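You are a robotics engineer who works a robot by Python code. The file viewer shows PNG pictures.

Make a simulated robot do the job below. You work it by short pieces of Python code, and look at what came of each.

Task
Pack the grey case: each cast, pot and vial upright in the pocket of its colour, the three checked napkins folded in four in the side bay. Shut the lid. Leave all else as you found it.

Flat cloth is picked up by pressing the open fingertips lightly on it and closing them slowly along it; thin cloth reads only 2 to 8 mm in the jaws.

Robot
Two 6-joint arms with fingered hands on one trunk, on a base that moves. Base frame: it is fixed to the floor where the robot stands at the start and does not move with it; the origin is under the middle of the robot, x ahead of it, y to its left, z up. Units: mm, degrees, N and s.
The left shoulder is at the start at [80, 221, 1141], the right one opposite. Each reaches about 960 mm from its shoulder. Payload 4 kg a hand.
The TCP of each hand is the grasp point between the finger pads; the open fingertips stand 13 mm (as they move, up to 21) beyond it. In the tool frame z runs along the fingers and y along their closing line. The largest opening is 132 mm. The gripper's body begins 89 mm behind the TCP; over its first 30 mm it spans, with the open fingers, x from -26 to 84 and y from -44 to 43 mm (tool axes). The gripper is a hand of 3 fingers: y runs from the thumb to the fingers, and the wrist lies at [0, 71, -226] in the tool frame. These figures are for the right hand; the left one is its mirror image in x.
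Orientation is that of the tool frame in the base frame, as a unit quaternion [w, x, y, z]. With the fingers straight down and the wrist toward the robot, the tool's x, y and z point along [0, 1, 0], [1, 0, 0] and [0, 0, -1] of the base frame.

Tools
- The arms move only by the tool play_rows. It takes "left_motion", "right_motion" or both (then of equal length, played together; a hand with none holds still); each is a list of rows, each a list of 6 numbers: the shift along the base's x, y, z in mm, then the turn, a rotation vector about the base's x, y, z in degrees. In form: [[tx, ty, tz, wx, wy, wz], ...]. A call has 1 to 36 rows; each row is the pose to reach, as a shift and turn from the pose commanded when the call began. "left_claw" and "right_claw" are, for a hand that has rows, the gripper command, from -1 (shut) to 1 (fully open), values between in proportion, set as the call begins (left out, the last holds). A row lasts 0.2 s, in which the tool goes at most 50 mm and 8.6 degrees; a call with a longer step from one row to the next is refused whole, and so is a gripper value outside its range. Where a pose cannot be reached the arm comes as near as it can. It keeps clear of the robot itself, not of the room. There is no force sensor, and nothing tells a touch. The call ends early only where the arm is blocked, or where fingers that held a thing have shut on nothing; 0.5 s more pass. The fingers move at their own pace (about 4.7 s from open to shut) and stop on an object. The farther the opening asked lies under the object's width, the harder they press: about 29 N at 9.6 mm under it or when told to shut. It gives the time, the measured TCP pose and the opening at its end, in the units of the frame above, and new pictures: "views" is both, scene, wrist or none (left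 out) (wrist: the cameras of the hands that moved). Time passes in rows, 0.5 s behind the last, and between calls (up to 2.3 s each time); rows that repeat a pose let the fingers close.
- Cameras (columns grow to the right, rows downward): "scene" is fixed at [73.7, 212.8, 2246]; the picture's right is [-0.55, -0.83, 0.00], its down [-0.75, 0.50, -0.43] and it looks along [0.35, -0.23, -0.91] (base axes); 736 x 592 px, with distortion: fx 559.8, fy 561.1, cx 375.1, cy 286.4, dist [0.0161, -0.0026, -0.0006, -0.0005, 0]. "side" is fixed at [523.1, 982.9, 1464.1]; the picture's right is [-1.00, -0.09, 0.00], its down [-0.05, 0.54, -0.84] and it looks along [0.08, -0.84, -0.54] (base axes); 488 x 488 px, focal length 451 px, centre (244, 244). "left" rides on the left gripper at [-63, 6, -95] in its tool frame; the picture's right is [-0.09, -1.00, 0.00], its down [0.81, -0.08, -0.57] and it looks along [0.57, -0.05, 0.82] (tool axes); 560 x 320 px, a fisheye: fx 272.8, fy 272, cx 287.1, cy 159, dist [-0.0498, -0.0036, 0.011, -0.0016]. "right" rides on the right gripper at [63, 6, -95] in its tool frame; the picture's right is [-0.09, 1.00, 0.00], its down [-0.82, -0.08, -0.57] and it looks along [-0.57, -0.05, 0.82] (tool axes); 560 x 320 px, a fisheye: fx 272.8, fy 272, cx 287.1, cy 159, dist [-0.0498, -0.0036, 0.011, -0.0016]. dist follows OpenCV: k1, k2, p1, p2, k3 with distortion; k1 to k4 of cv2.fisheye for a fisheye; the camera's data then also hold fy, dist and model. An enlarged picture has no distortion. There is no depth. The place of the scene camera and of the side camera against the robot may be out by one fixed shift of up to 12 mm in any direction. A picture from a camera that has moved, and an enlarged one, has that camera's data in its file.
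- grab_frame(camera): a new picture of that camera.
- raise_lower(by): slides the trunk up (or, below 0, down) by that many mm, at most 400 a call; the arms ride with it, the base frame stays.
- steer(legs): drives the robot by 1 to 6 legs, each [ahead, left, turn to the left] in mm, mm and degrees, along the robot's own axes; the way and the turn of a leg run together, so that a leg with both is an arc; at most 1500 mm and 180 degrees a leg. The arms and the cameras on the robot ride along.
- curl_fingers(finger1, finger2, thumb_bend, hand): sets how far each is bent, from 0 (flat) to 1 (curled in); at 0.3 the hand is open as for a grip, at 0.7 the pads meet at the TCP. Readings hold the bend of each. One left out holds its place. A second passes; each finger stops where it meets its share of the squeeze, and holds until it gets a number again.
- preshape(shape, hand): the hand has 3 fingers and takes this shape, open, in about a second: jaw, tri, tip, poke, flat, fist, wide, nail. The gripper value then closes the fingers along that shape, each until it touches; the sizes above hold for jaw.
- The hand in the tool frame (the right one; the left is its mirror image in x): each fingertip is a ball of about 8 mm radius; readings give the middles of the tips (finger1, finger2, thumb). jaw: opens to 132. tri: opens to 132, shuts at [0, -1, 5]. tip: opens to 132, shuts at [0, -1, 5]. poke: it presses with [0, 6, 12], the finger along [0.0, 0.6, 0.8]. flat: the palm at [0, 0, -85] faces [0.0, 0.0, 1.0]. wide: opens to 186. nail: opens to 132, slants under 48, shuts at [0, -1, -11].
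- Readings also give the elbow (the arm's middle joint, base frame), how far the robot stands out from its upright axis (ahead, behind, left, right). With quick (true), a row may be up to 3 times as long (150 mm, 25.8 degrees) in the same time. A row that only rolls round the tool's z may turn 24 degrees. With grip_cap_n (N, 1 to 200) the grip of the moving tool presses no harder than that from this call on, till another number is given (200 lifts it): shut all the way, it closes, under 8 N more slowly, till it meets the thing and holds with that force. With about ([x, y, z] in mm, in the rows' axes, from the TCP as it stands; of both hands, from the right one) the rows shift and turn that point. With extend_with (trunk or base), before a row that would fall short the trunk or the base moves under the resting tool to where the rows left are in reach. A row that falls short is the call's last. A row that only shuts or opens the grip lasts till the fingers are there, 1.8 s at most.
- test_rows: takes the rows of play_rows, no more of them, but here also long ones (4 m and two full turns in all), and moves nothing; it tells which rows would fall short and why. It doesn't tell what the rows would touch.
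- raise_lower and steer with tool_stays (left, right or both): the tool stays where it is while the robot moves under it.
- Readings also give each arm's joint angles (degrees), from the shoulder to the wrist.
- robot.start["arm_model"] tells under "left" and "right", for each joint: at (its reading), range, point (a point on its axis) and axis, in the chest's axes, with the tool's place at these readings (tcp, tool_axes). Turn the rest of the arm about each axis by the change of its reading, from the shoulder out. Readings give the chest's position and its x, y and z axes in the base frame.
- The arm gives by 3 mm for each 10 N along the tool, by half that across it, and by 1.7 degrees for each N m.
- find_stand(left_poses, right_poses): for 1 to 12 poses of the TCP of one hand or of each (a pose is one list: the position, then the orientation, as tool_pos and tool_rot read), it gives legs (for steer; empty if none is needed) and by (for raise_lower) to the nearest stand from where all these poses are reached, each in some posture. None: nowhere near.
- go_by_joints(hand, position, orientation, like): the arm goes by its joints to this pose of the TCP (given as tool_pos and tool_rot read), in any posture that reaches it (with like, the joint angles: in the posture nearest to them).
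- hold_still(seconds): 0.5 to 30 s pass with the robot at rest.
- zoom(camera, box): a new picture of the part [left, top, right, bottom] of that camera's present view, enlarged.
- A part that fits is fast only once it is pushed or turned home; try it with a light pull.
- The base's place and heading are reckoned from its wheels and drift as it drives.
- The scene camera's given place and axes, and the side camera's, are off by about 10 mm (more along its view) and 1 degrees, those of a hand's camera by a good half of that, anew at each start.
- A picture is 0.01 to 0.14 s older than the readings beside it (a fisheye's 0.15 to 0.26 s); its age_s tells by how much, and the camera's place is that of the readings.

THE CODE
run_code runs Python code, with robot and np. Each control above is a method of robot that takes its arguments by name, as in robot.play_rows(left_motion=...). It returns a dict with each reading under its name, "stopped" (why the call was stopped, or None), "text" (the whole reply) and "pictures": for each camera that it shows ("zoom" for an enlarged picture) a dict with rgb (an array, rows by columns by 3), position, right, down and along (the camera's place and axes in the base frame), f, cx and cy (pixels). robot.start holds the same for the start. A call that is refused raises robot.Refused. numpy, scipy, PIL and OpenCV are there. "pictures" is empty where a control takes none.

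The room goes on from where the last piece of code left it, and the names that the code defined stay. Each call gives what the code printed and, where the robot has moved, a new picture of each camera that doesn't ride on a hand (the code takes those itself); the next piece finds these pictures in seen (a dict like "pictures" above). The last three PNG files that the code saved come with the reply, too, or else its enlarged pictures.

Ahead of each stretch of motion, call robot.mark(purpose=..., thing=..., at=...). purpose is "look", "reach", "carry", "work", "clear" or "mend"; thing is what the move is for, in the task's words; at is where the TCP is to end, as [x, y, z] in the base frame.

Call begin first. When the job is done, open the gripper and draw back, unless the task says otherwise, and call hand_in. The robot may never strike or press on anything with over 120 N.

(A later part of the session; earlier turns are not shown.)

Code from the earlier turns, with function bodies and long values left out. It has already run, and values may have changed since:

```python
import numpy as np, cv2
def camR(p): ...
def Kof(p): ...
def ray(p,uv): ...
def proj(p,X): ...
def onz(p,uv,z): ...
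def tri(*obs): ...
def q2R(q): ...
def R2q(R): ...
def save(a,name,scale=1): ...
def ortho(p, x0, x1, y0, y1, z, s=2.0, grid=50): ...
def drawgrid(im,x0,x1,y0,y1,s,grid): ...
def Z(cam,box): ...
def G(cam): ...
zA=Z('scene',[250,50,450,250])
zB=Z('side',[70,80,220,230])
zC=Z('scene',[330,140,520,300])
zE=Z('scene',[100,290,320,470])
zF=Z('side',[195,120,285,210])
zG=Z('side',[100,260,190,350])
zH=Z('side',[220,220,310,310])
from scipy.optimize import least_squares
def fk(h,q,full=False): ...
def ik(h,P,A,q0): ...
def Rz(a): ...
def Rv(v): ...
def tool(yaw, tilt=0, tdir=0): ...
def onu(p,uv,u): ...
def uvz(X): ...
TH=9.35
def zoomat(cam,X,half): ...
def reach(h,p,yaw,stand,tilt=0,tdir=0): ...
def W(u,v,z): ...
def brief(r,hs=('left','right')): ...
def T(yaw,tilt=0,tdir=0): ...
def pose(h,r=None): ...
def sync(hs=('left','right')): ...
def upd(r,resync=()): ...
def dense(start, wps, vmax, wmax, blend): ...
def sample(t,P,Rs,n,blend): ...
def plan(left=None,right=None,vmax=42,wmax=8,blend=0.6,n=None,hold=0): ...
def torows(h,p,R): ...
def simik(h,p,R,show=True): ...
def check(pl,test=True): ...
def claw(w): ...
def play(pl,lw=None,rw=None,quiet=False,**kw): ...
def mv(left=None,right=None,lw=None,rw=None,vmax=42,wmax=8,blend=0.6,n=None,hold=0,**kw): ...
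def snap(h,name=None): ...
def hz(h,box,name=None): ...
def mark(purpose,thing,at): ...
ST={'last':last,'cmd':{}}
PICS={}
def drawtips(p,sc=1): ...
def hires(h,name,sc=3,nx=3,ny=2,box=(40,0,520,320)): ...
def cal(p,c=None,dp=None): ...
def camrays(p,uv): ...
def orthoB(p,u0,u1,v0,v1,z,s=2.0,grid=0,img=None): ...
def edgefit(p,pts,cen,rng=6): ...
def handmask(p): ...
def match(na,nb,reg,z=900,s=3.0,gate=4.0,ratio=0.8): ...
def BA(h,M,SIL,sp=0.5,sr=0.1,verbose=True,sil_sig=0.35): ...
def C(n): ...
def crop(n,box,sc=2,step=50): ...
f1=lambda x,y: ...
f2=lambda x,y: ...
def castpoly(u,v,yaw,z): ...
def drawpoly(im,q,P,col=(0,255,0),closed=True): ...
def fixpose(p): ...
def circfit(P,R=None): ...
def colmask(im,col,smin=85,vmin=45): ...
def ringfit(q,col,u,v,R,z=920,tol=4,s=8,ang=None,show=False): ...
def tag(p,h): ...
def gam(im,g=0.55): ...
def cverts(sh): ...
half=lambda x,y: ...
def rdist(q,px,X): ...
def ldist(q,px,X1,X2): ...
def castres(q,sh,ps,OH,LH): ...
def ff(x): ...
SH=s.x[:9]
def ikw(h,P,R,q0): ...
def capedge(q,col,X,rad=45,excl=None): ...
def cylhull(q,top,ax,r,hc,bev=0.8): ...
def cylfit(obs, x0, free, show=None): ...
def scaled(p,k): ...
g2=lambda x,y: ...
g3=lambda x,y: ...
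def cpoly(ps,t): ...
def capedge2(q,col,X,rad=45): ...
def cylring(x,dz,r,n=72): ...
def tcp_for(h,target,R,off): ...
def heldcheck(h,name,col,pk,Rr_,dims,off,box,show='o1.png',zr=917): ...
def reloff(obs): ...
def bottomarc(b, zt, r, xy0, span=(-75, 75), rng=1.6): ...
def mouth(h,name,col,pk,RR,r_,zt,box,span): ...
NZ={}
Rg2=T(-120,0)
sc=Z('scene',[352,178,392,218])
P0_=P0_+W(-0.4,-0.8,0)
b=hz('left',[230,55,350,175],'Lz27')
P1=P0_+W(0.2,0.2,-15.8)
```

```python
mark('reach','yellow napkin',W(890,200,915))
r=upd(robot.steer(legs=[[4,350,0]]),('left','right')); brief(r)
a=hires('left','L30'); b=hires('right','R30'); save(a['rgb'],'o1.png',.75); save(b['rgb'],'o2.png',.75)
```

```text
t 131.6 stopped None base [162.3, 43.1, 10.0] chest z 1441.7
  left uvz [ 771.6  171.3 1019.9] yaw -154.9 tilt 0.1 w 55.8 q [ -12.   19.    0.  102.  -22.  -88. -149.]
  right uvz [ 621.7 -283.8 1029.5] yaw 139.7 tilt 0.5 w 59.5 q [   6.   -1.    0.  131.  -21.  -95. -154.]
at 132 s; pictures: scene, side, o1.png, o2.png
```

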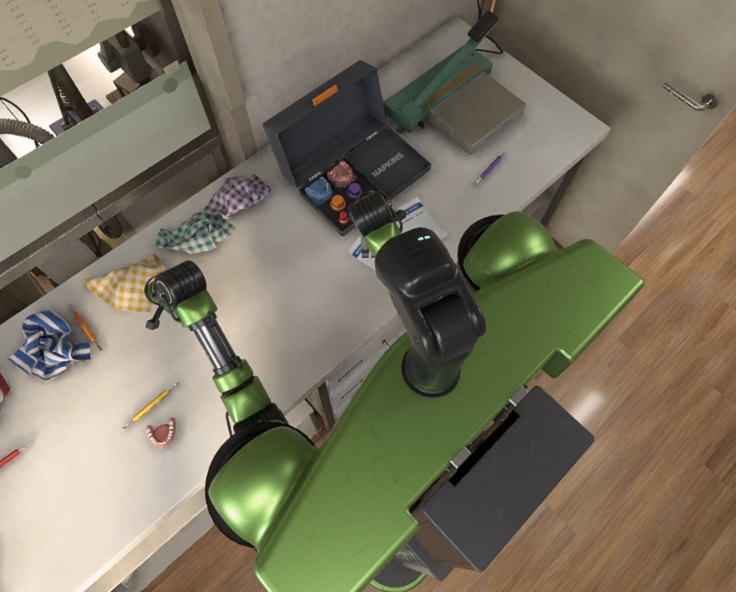

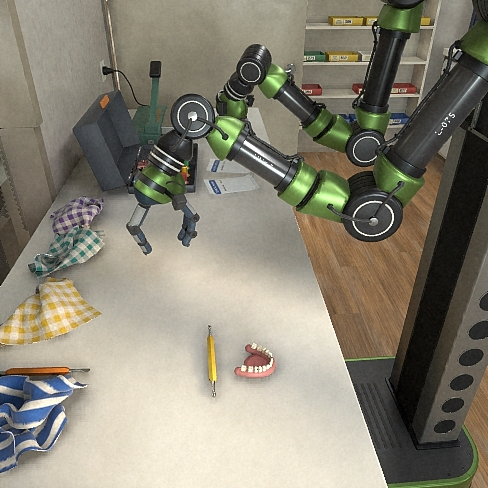

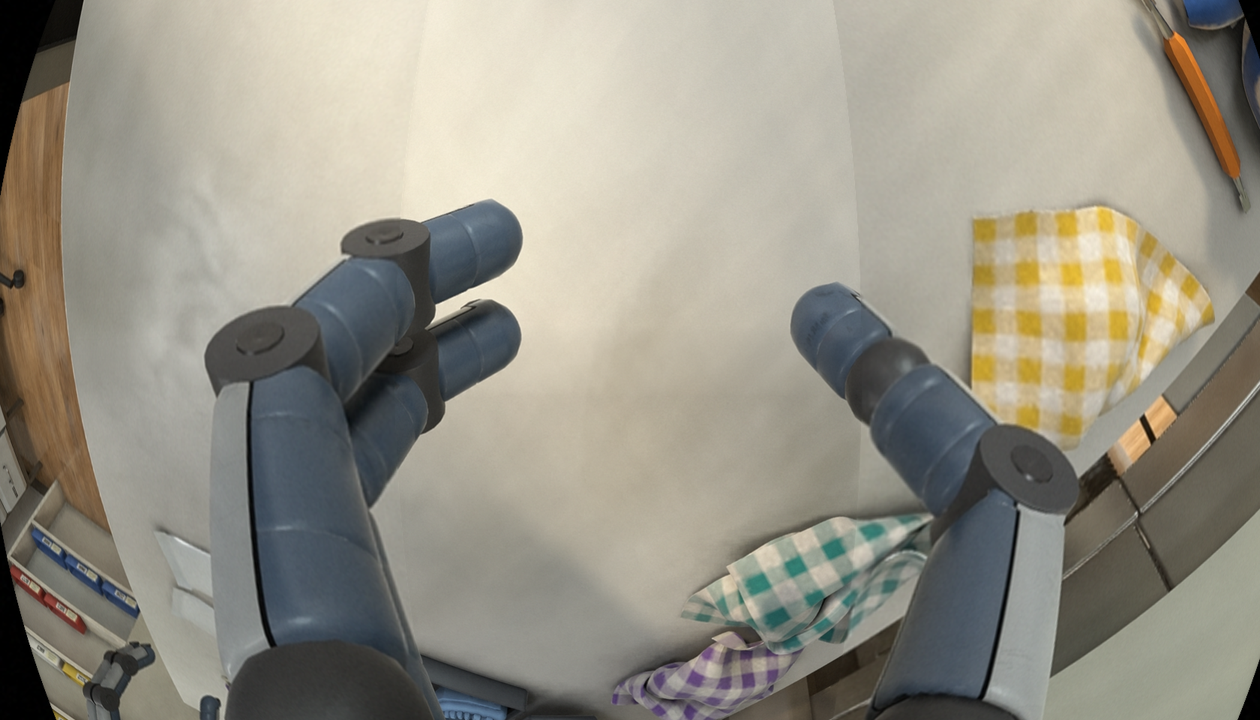

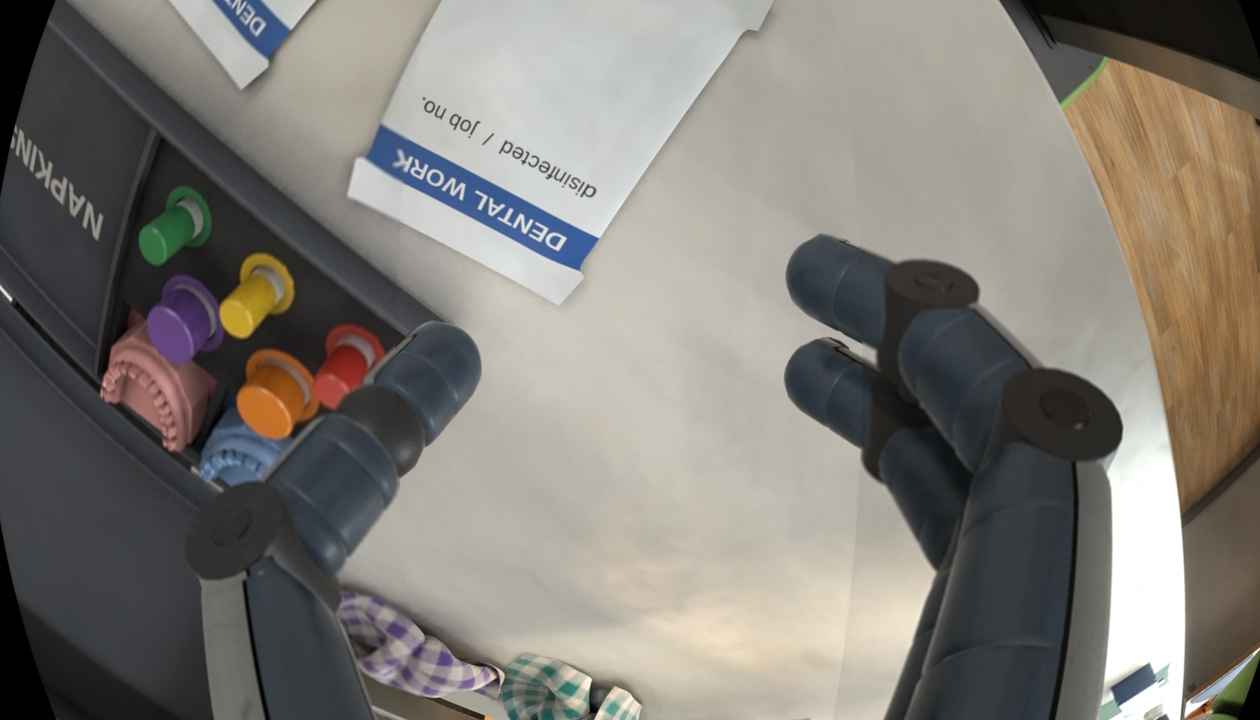

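```python
lib10=r'''
FC=globals().get('FC',{'scene':np.zeros(6),'side':np.zeros(6)})
DRIFT=globals().get('DRIFT',np.zeros(4))   # present robot frame = Rz(d3)*(stand-1 frame - pivot)+pivot+d[:3]
PIV=W(750,0,900)
def fx(p,cam=None,c=None,drift=True):
    cam=cam or ('scene' if p['position'][2]>2000 else 'side'); c=FC[cam] if c is None else c
    q=dict(p); o=np.array(p['position'])+c[:3]; M=camR(p)@Rv(c[3:]).T
    if drift: o=Rz(DRIFT[3])@(o-PIV)+PIV+DRIFT[:3]; M=M@Rz(DRIFT[3]).T
    q['position']=o; q['right'],q['down'],q['along']=M; return q
'''
open('lib10.py','w').write(lib10); exec(lib10)
KP={'or':W(807.9,-339.4,917),'pu':W(808,-401,917),'re':W(760.5,-317,917),'ye':W(760,-370,917),'gr':W(760,-422.5,917),'yv':W(839.9,153.1,939.8),'gv':W(809.4,307.3,939.5),'rv':W(598.7,-620.7,939.5),'pp':W(612.8,-260.5,933),'op':W(513.5,-438.6,933)}
osc=[(zA,(331,454),'or'),(zA,(380,418),'pu'),(zA,(348,500),'re'),(zA,(390,468),'ye'),(zA,(431,436),'gr'),(zC,(140,457),'pp'),(zC,(503,181),'rv'),(zE,(276,44),'yv'),(zE,(126,201),'gv')]
osd=[(zB,(318,326),'or'),(zB,(323,298),'pu'),(zB,(372,335),'re'),(zB,(374,311),'ye'),(zB,(376,288),'gr'),(zF,(217,352),'pp'),(zF,(209,101),'rv'),(zF,(370.5,217),'op'),(zG,(187,66),'yv'),(zG,(221,350),'gv')]
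# pink cast corners on the bench
Vv,H_=cverts(SH); PC=lambda k,t:W(579.7,91.8,898.5)+Rz(TH-39.4)@(Vv[k]+[0,0,20*t])
KP['pD']=PC('D',1); KP['pE2']=PC('E2',0); KP['pA2']=PC('A2',0); KP['pB2']=PC('B2',0)
osd+=[(zH,(247,309),'pE2'),(zH,(219,310),'pA2'),(zH,(160,281),'pB2')]; osc+=[(zE,(520,288),'pE2')]
for cam,O in (('scene',osc),('side',osd)):
    f=lambda c:np.r_[np.concatenate([rdist(fx(p,cam,c,False),px,KP[k]) for p,px,k in O])/0.8,c[:3]/8,c[3:]/0.8]
    s=least_squares(f,np.zeros(6),loss='soft_l1'); FC[cam]=s.x; print(cam,np.round(s.x,2).tolist(),{k:round(float(np.linalg.norm(rdist(fx(p,cam,s.x,False),px,KP[k]))),1) for p,px,k in O})
q=cal(PICS['R30']); ST['smin']=70
for col,(u_,v_,z_,r_,hc) in {'green':(758.5,-424,944,9.1,23.4),'yellow':(759.4,-371.5,944,9.1,23.4),'orange':(808.5,-342,937.5,15.8,19)}.items():
    f=ringfit(q,col,u_,v_,15 if r_<10 else 22,z=917,tol=5,ang=np.arange(100,261,3)); print(col,np.round(f['uv'],1).tolist(),round(f['R'],1),f['n'])
save(np.hstack([orthoB(q,720,860,-460,-290,917,3,20),orthoB(cal(PICS['R20']),720,860,-460,-290,917,3,20)]),'o1.png')
save(np.hstack([orthoB(q_,860,1080,60,340,901,2.2,20) for q_ in (cal(PICS['L14']),cal(PICS['L30']),fx(NZ['yel']))]),'o2.png')
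```

```text
scene [-2.6, -4.59, -1.89, -0.57, 0.27, -0.14] {'or': 0.8, 'pu': 0.4, 're': 0.9, 'ye': 0.7, 'gr': 1.0, 'pp': 2.0, 'rv': 0.7, 'yv': 1.0, 'gv': 0.8, 'pE2': 1.5}
side [-1.92, 13.88, 5.34, -0.46, -0.08, -0.41] {'or': 1.0, 'pu': 0.9, 're': 1.2, 'ye': 0.7, 'gr': 0.8, 'pp': 2.2, 'rv': 0.9, 'op': 1.6, 'yv': 0.0, 'gv': 0.7, 'pE2': 1.1, 'pA2': 1.0, 'pB2': 0.9}
green [758.4, -426.9] 14.9 49
yellow [759.0, -374.4] 15.2 51
orange [807.5, -344.9] 21.6 33
at 132 s; pictures: o1.png, o2.png
```

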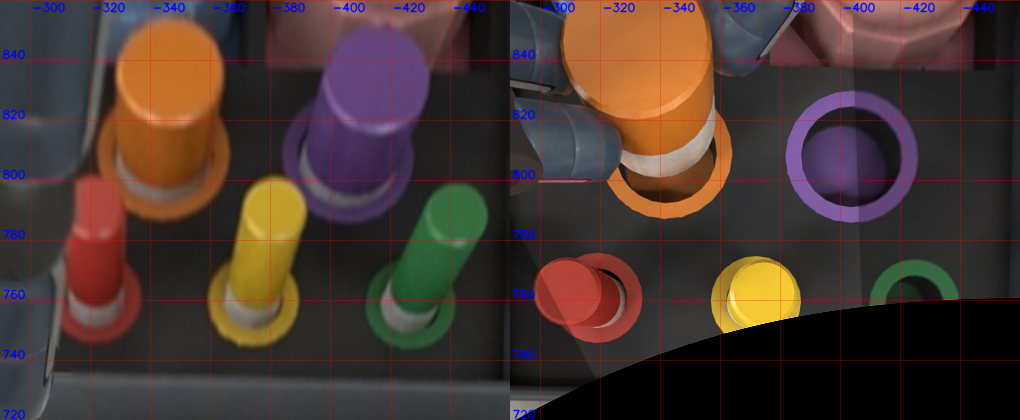

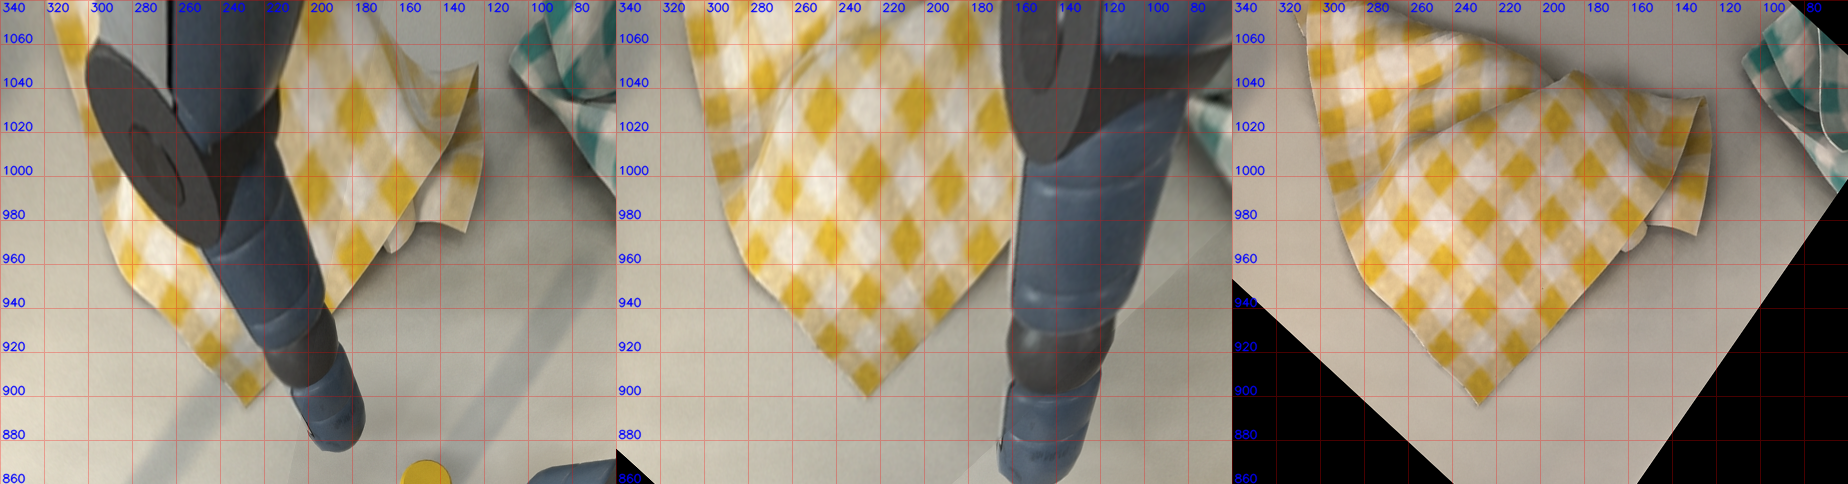

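```python
DRIFT[:]=np.r_[W(1,-2.5,0),-0.2]
r=upd(robot.raise_lower(by=-75,tool_stays='right'),('left','right')); brief(r)
pl=plan(left=[(W(880,215,950),T(-140,0))],vmax=30); check(pl)
r=play(pl,lw=40); a=hires('left','L31'); save(a['rgb'],'o1.png')
save(orthoB(cal(a),870,1060,110,320,901,5,20),'o2.png')
```

```text
t 133.3 stopped None base [157.4, 41.5, 9.9] chest z 1366.2
  left uvz [772.  174.2 945.5] yaw -154.9 tilt 0.2 w 55.8 q [ -12.   20.    0.  102.  -22.  -88. -150.]
  right uvz [ 621.6 -281.  1030.9] yaw 139.7 tilt 0.4 w 59.5 q [   6.    8.    0.  137.  -22. -109. -160.]
left rows 4 maxerr 0 at 3 min [ -11.   24.    0.   75.  -28.  -87. -147.] max [  -7.   36.    0.   96.  -24.  -82. -137.] end [  -7.   36.    0.   75.  -28.  -82. -137.]
every row is in reach
left fingertips at the last pose, as now bent (base frame): [[800.0, 335.0, 944.0], [819.0, 319.0, 944.0], [857.0, 382.0, 945.0]]
t 134.8 stopped None base [157.4, 41.5, 9.9] chest z 1366.3
  left uvz [879.6 215.  949.7] yaw -140.1 tilt 0.2 w 39.8 q [  -7.   36.    0.   76.  -28.  -82. -137.]
  off cmd left [-0.4 -0.  -0.3] 0.17 deg
at 135 s; pictures: scene, side, o1.png, o2.png
```

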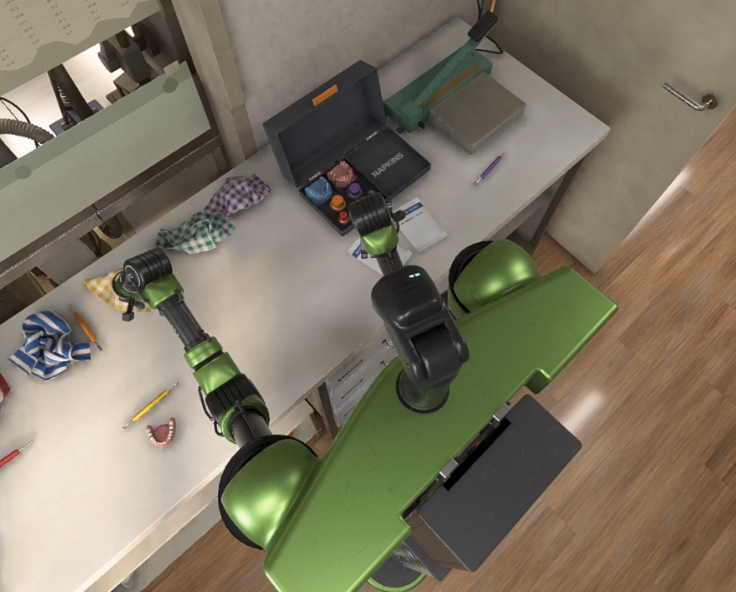

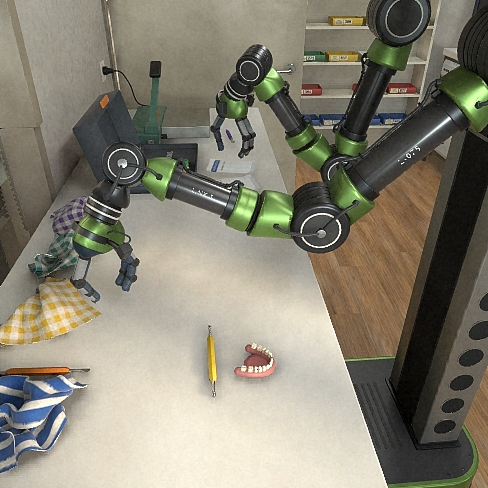

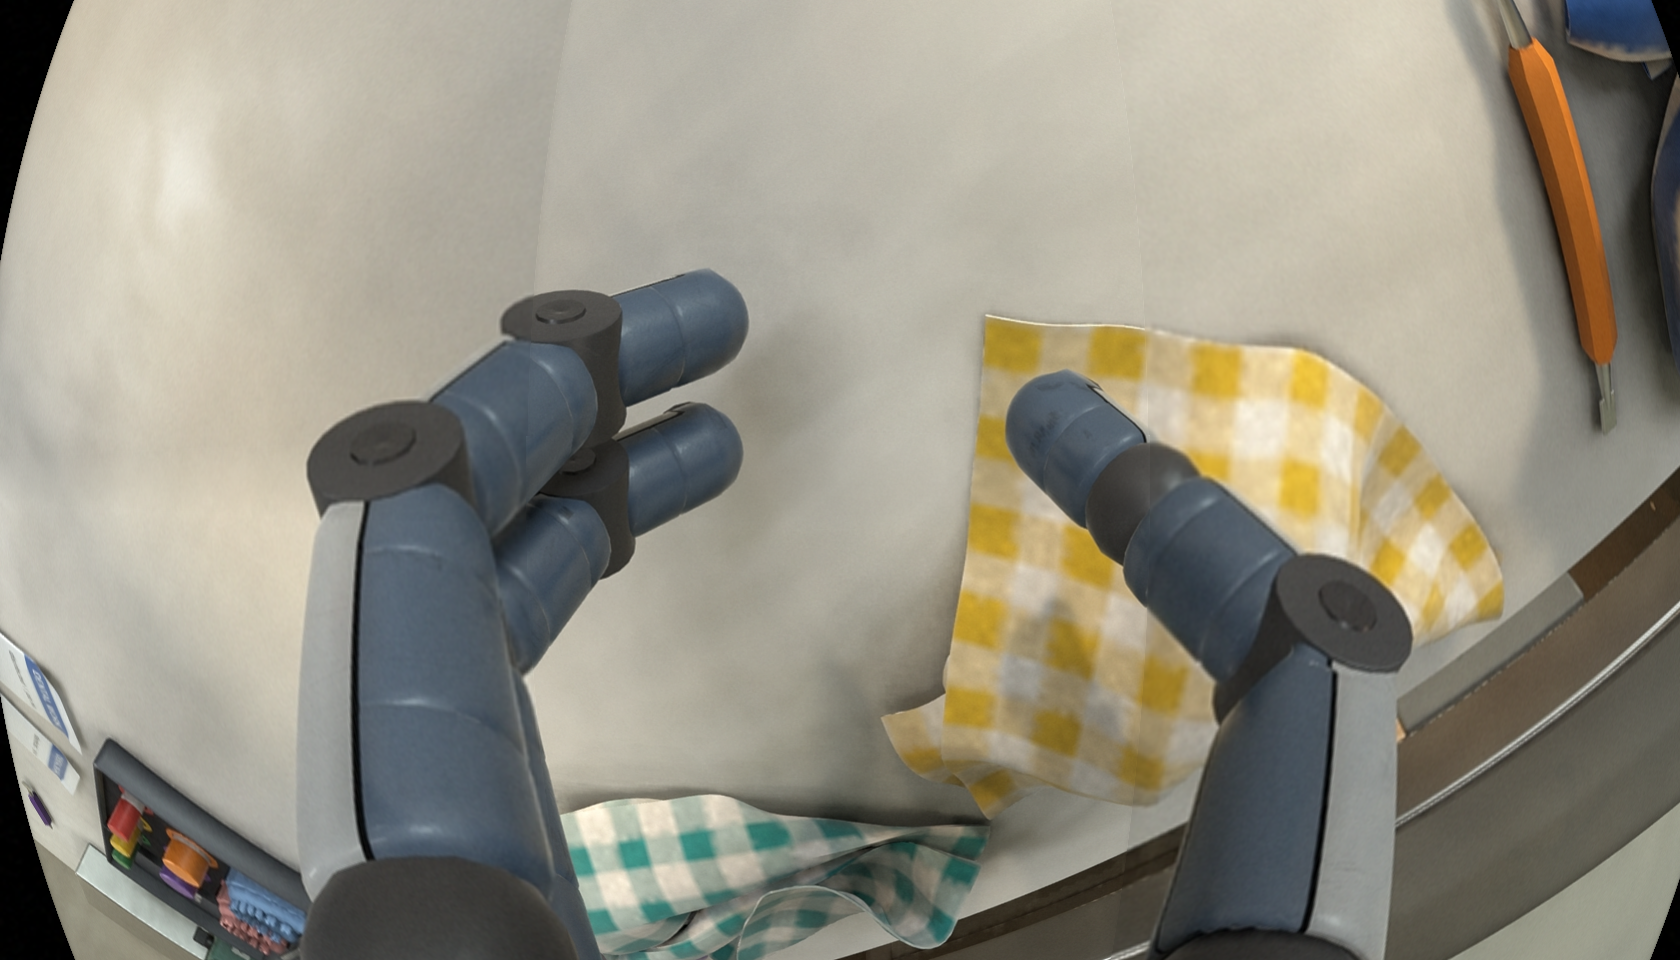

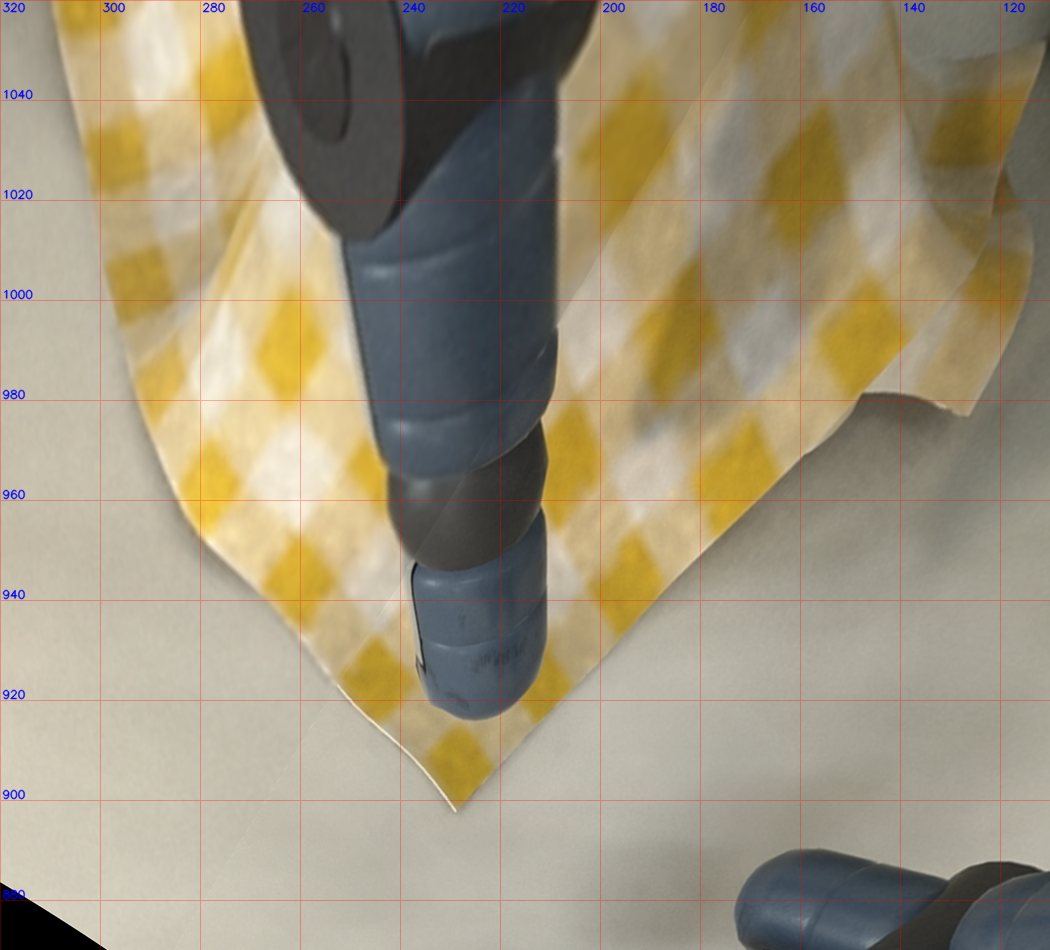

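```python
def hd(a): return np.array([np.cos(np.radians(a)),np.sin(np.radians(a))])
cy=np.array([898,229.])+24.5*hd(44)+14*hd(-46); print(cy)
RY1=T(-136,0)
r=mv(left=[(W(*cy,935),RY1,14),(W(*cy,916),RY1,7),(W(*cy,911),RY1,2.5)],lw=29)
print(r['left_fingertips'])
b=hz('left',[190,60,390,260],'Lz32'); save(b['rgb'],'o1.png',1.6)
save(Z('side',[45,255,135,345])['rgb'],'o2.png',2)
```

```text
[925.3 235.9]
t 137.2 stopped None base [157.4, 41.5, 9.9] chest z 1366.4
  left uvz [925.7 235.8 914.6] yaw -136.2 tilt 0.2 w 29.4 q [  -5.   44.    0.   56.  -30.  -73. -129.]
  off cmd left [ 0.4 -0.1  3.6] 0.24 deg
[[-12.1, 21.4, 4.7], [11.7, 21.8, 4.6], [-0.6, -23.4, 4.1]]
at 137 s; pictures: scene, side, o1.png, o2.png
```

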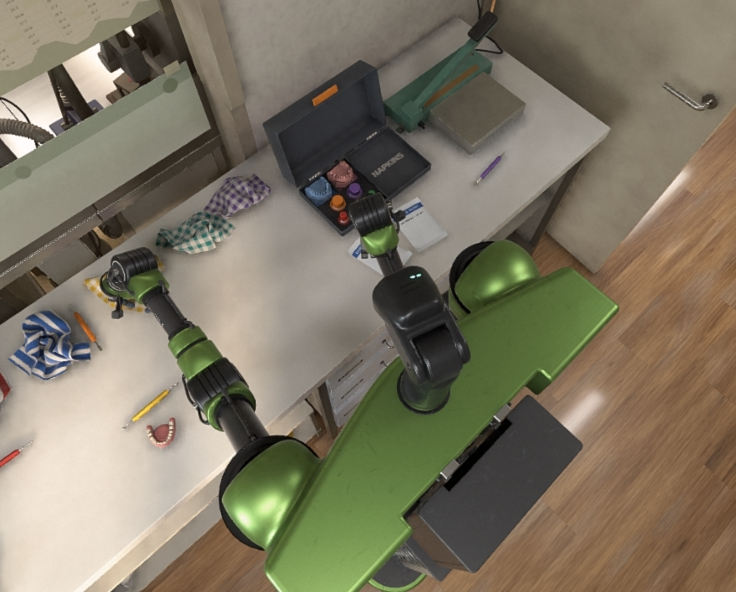

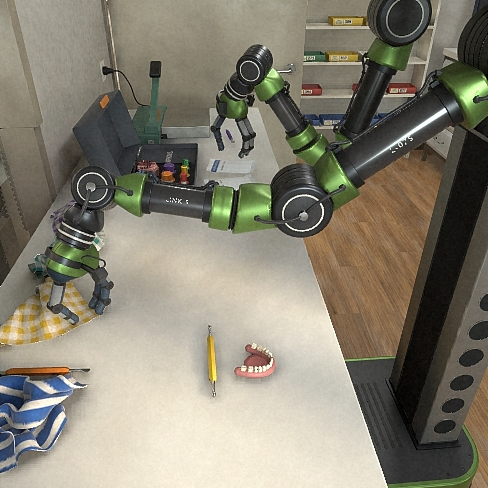

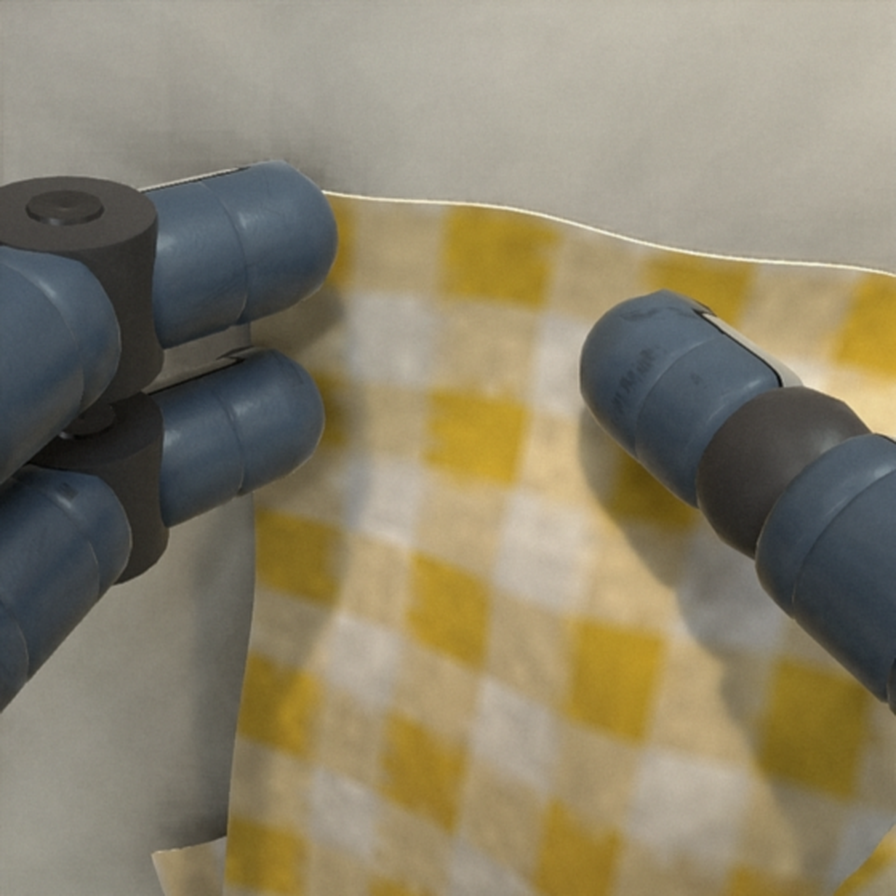

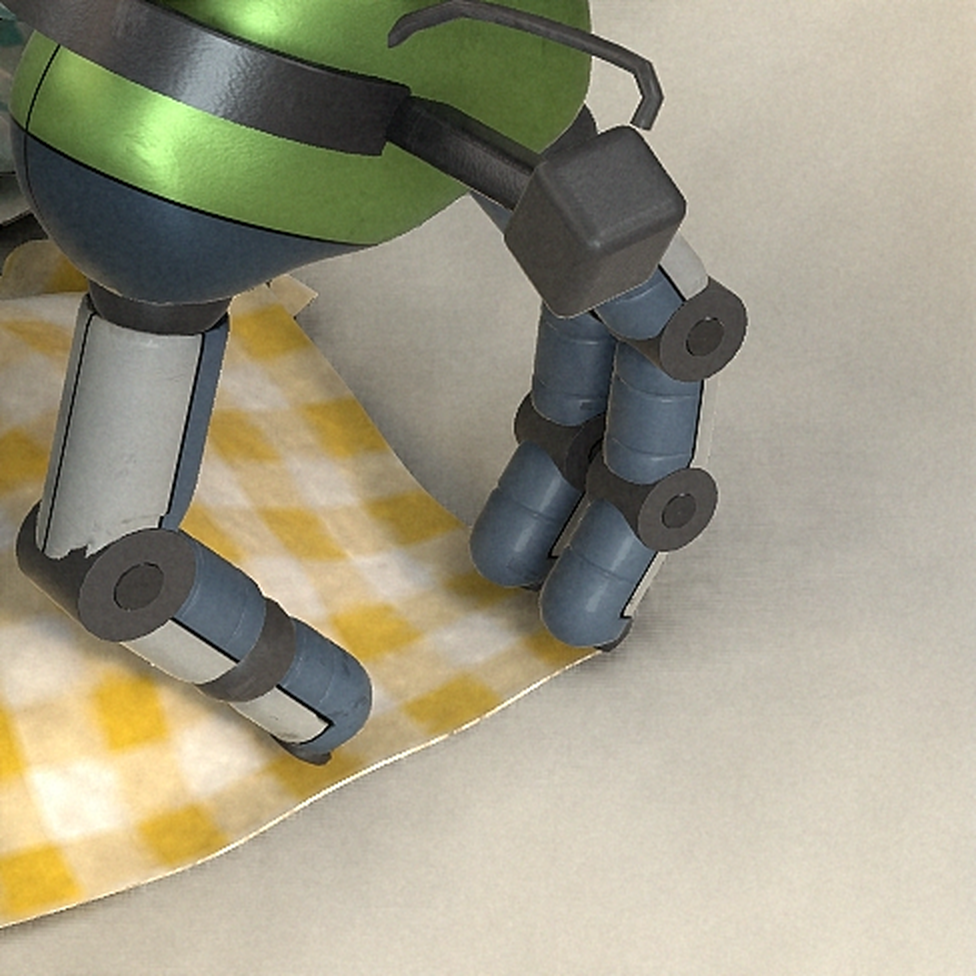

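```python
sc=G('scene'); sd=G('side')
save(sc['rgb'],'a.png',1.5)
z=Z('side',[40,130,330,330]); save(z['rgb'],'b.png',1)
p=hires('left','ly_now'); save(gam(p['rgb']) if False else p['rgb'],'c.png',0.8)
print(ST['last']['text'])
```

```text
time_s: 137.2
left_tool_pos: [875.1, 383.1, 914.6]
left_tool_rot: [-0.001, 0.949, -0.316, 0.001]
left_gripper_width: 29.4
left_shape: jaw
left_bend: [0.62, 0.61, 0.61]
left_fingertips: [[-12.1, 21.4, 4.7], [11.7, 21.8, 4.6], [-0.6, -23.4, 4.1]]
left_joint angles: [-5.3, 43.9, 0.0, 55.5, -30.3, -72.7, -129.1]
left_elbow: [487.0, 299.0, 1123.0]
right_tool_pos: [658.4, -176.5, 1030.5]
right_tool_rot: [-0.001, -0.493, 0.87, 0.003]
right_gripper_width: 59.5
right_shape: jaw
right_bend: [0.52, 0.52, 0.52]
right_fingertips: [[11.8, 38.1, 5.6], [-11.3, 37.7, 4.2], [0.1, -38.9, 3.7]]
right_joint angles: [6.5, 8.1, 0.0, 136.5, -22.3, -108.6, -159.7]
right_elbow: [367.0, -154.0, 1001.0]
left joints allow a turn about the tool's z of: [30.0, -40.0]
trunk travel left (down, up): [-619.0, 221.0]
robot x, y, heading: [157.4, 41.5, 9.9]
stands out: [820.0, 290.0, 300.0, 370.0]
chest position: [162.8, 43.7, 1366.4]
chest axes: [[0.985, 0.1724, -0.0018], [-0.1724, 0.985, 0.0005], [0.0019, -0.0002, 1.0]]
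at 137 s; pictures: a.png, b.png, c.png
```

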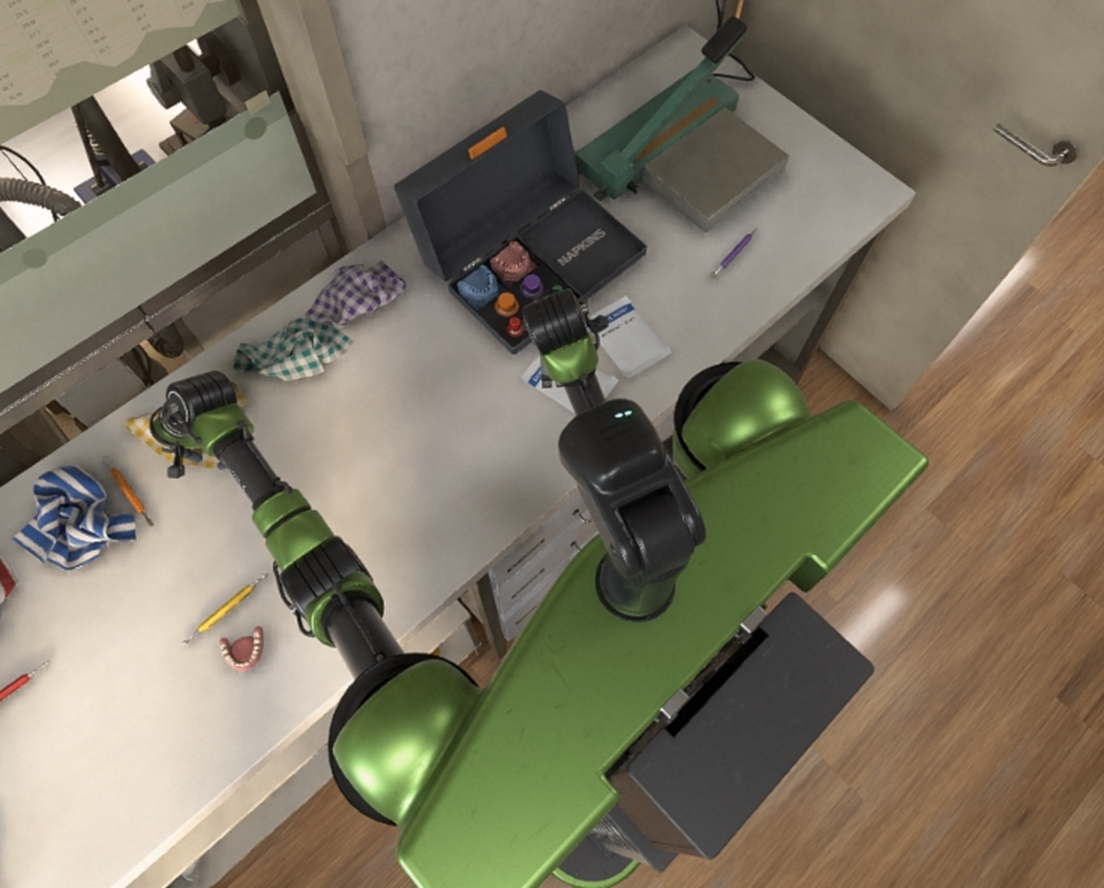

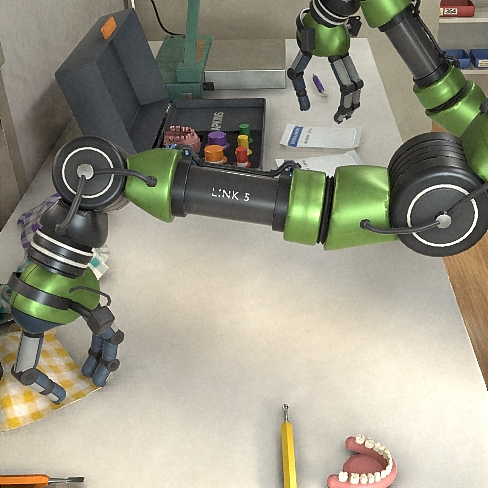

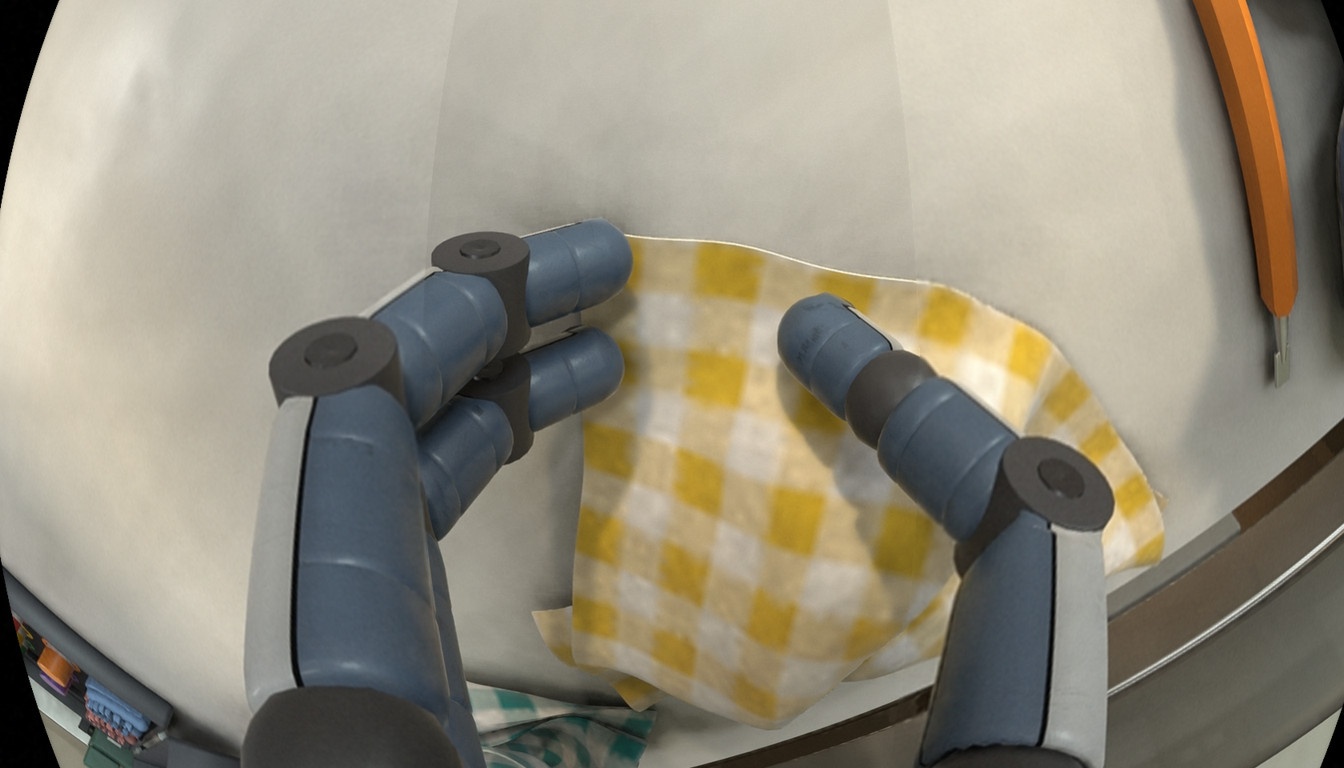

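```python
P=W(925.3,235.9,913.2)
mark('reach','yellow checked napkin',P)
r=mv(left=[(P,RY1)],lw=0,n=2,hold=6,grip_cap_n=7)
print(r['left_fingertips'],r['left_bend'])
p=hires('left','ly_c1'); save(p['rgb'],'c.png',0.8)
z=Z('side',[40,250,180,390]); save(z['rgb'],'b.png',1)
```

```text
t 139.4 stopped None base [157.4, 41.5, 9.9] chest z 1366.3
  left uvz [926.1 236.4 915.7] yaw -136.2 tilt 0.3 w 0.0 q [  -5.   44.    0.   56.  -30.  -73. -129.]
  off cmd left [0.8 0.5 2.5] 0.37 deg
[[-11.8, 7.0, 6.0], [12.0, 6.2, 5.2], [-0.4, -5.9, 4.7]] [0.7, 0.71, 0.7]
at 139 s; pictures: scene, side, c.png, b.png
```

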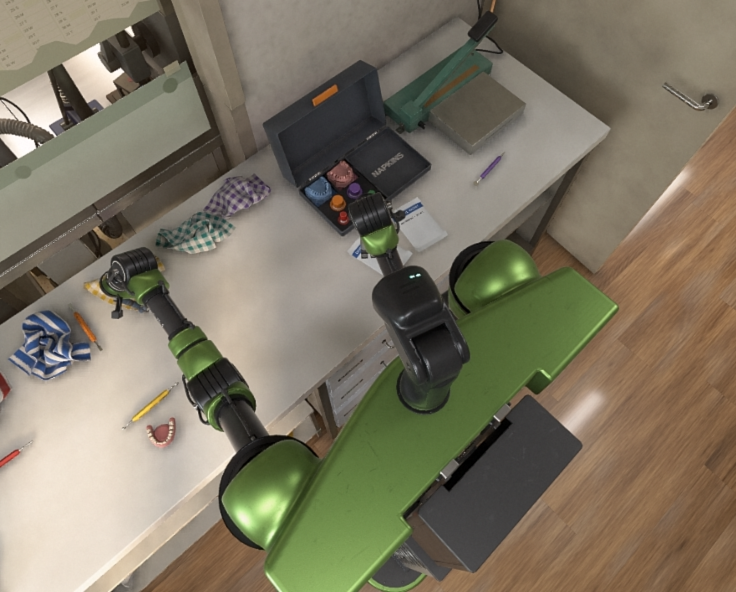

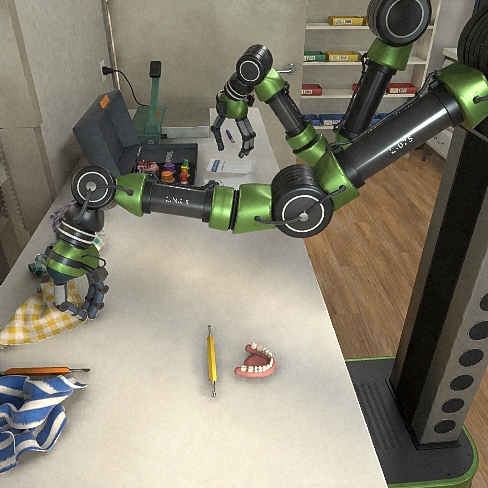

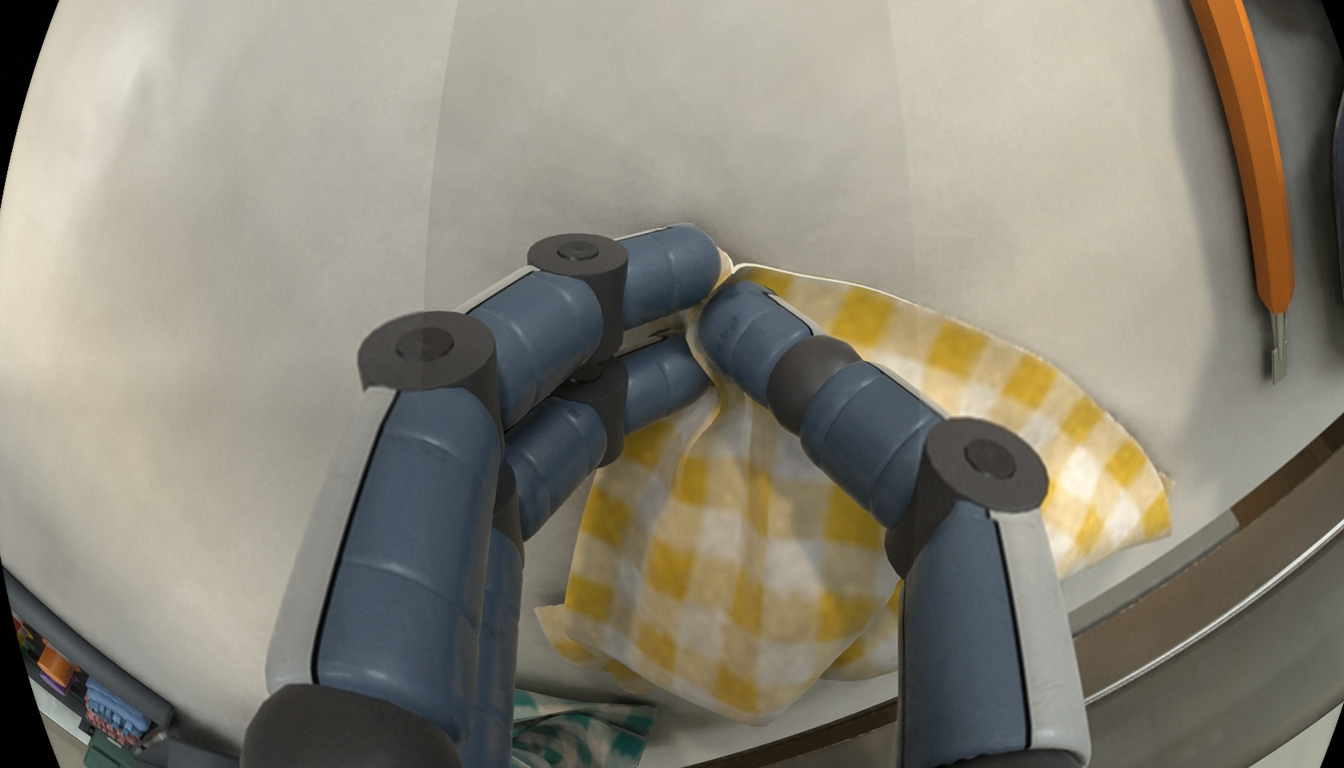

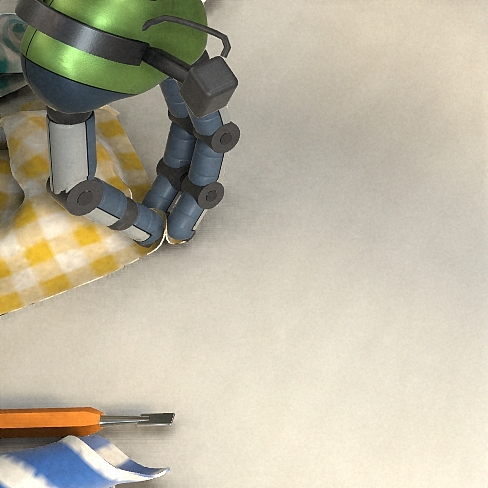

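```python
pl=plan(left=[(W(920,232,940),RY1,14),(W(890,170,1060),T(-150),34),(W(830,0,1195),T(-178),38)],blend=0.8)
check(pl)
```

```text
left rows 12 maxerr 0 at 3 min [ -26.   43.    0.   58.  -30. -104. -163.] max [  -5.   54.    0.   88.  -18.  -75. -130.] end [ -26.   54.    0.   87.  -18. -104. -163.]
every row is in reach
left fingertips at the last pose, as now bent (base frame): [[809.0, 144.0, 1188.0], [815.0, 121.0, 1188.0], [825.0, 135.0, 1189.0]]
at 139 s; pictures: scene, side
```

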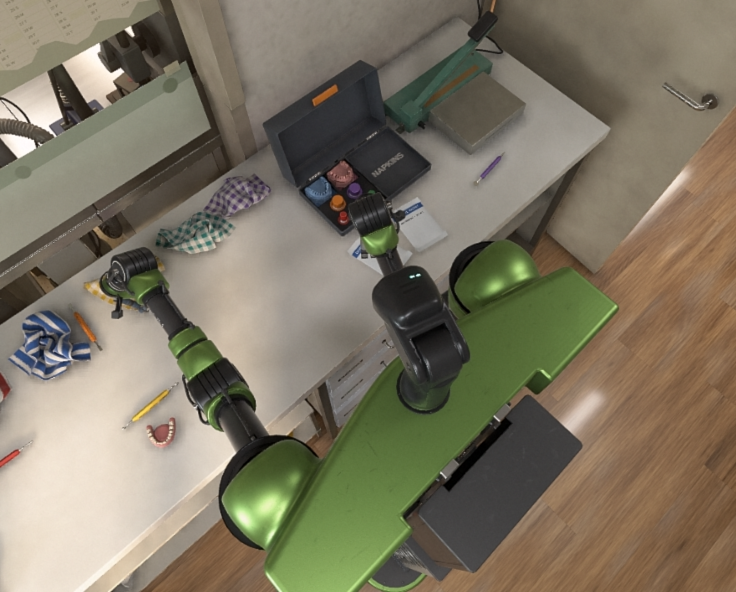

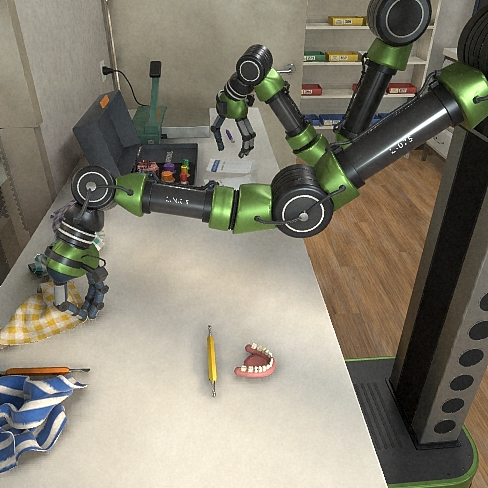

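```python
mark('carry','yellow checked napkin',W(830,0,1195))
r=play(pl,lw=0,grip_cap_n=18)
print(r['left_fingertips'],r['left_bend'])
p=hires('left','ly_c2'); save(p['rgb'],'c.png',0.6)
z=Z('side',[60,90,260,290]); save(z['rgb'],'b.png',1.4)
```

```text
t 142.5 stopped None base [157.4, 41.5, 9.9] chest z 1366.4
  left uvz [ 830.1   -0.8 1193.8] yaw -177.9 tilt 0.2 w 0.0 q [ -26.   54.    0.   88.  -18. -104. -163.]
  off cmd left [ 0.1 -0.8 -1.2] 0.19 deg
[[-11.7, 4.9, 5.4], [12.0, 6.2, 5.2], [0.1, -4.7, 4.4]] [0.71, 0.71, 0.7]
at 146 s; pictures: scene, side, c.png, b.png
```

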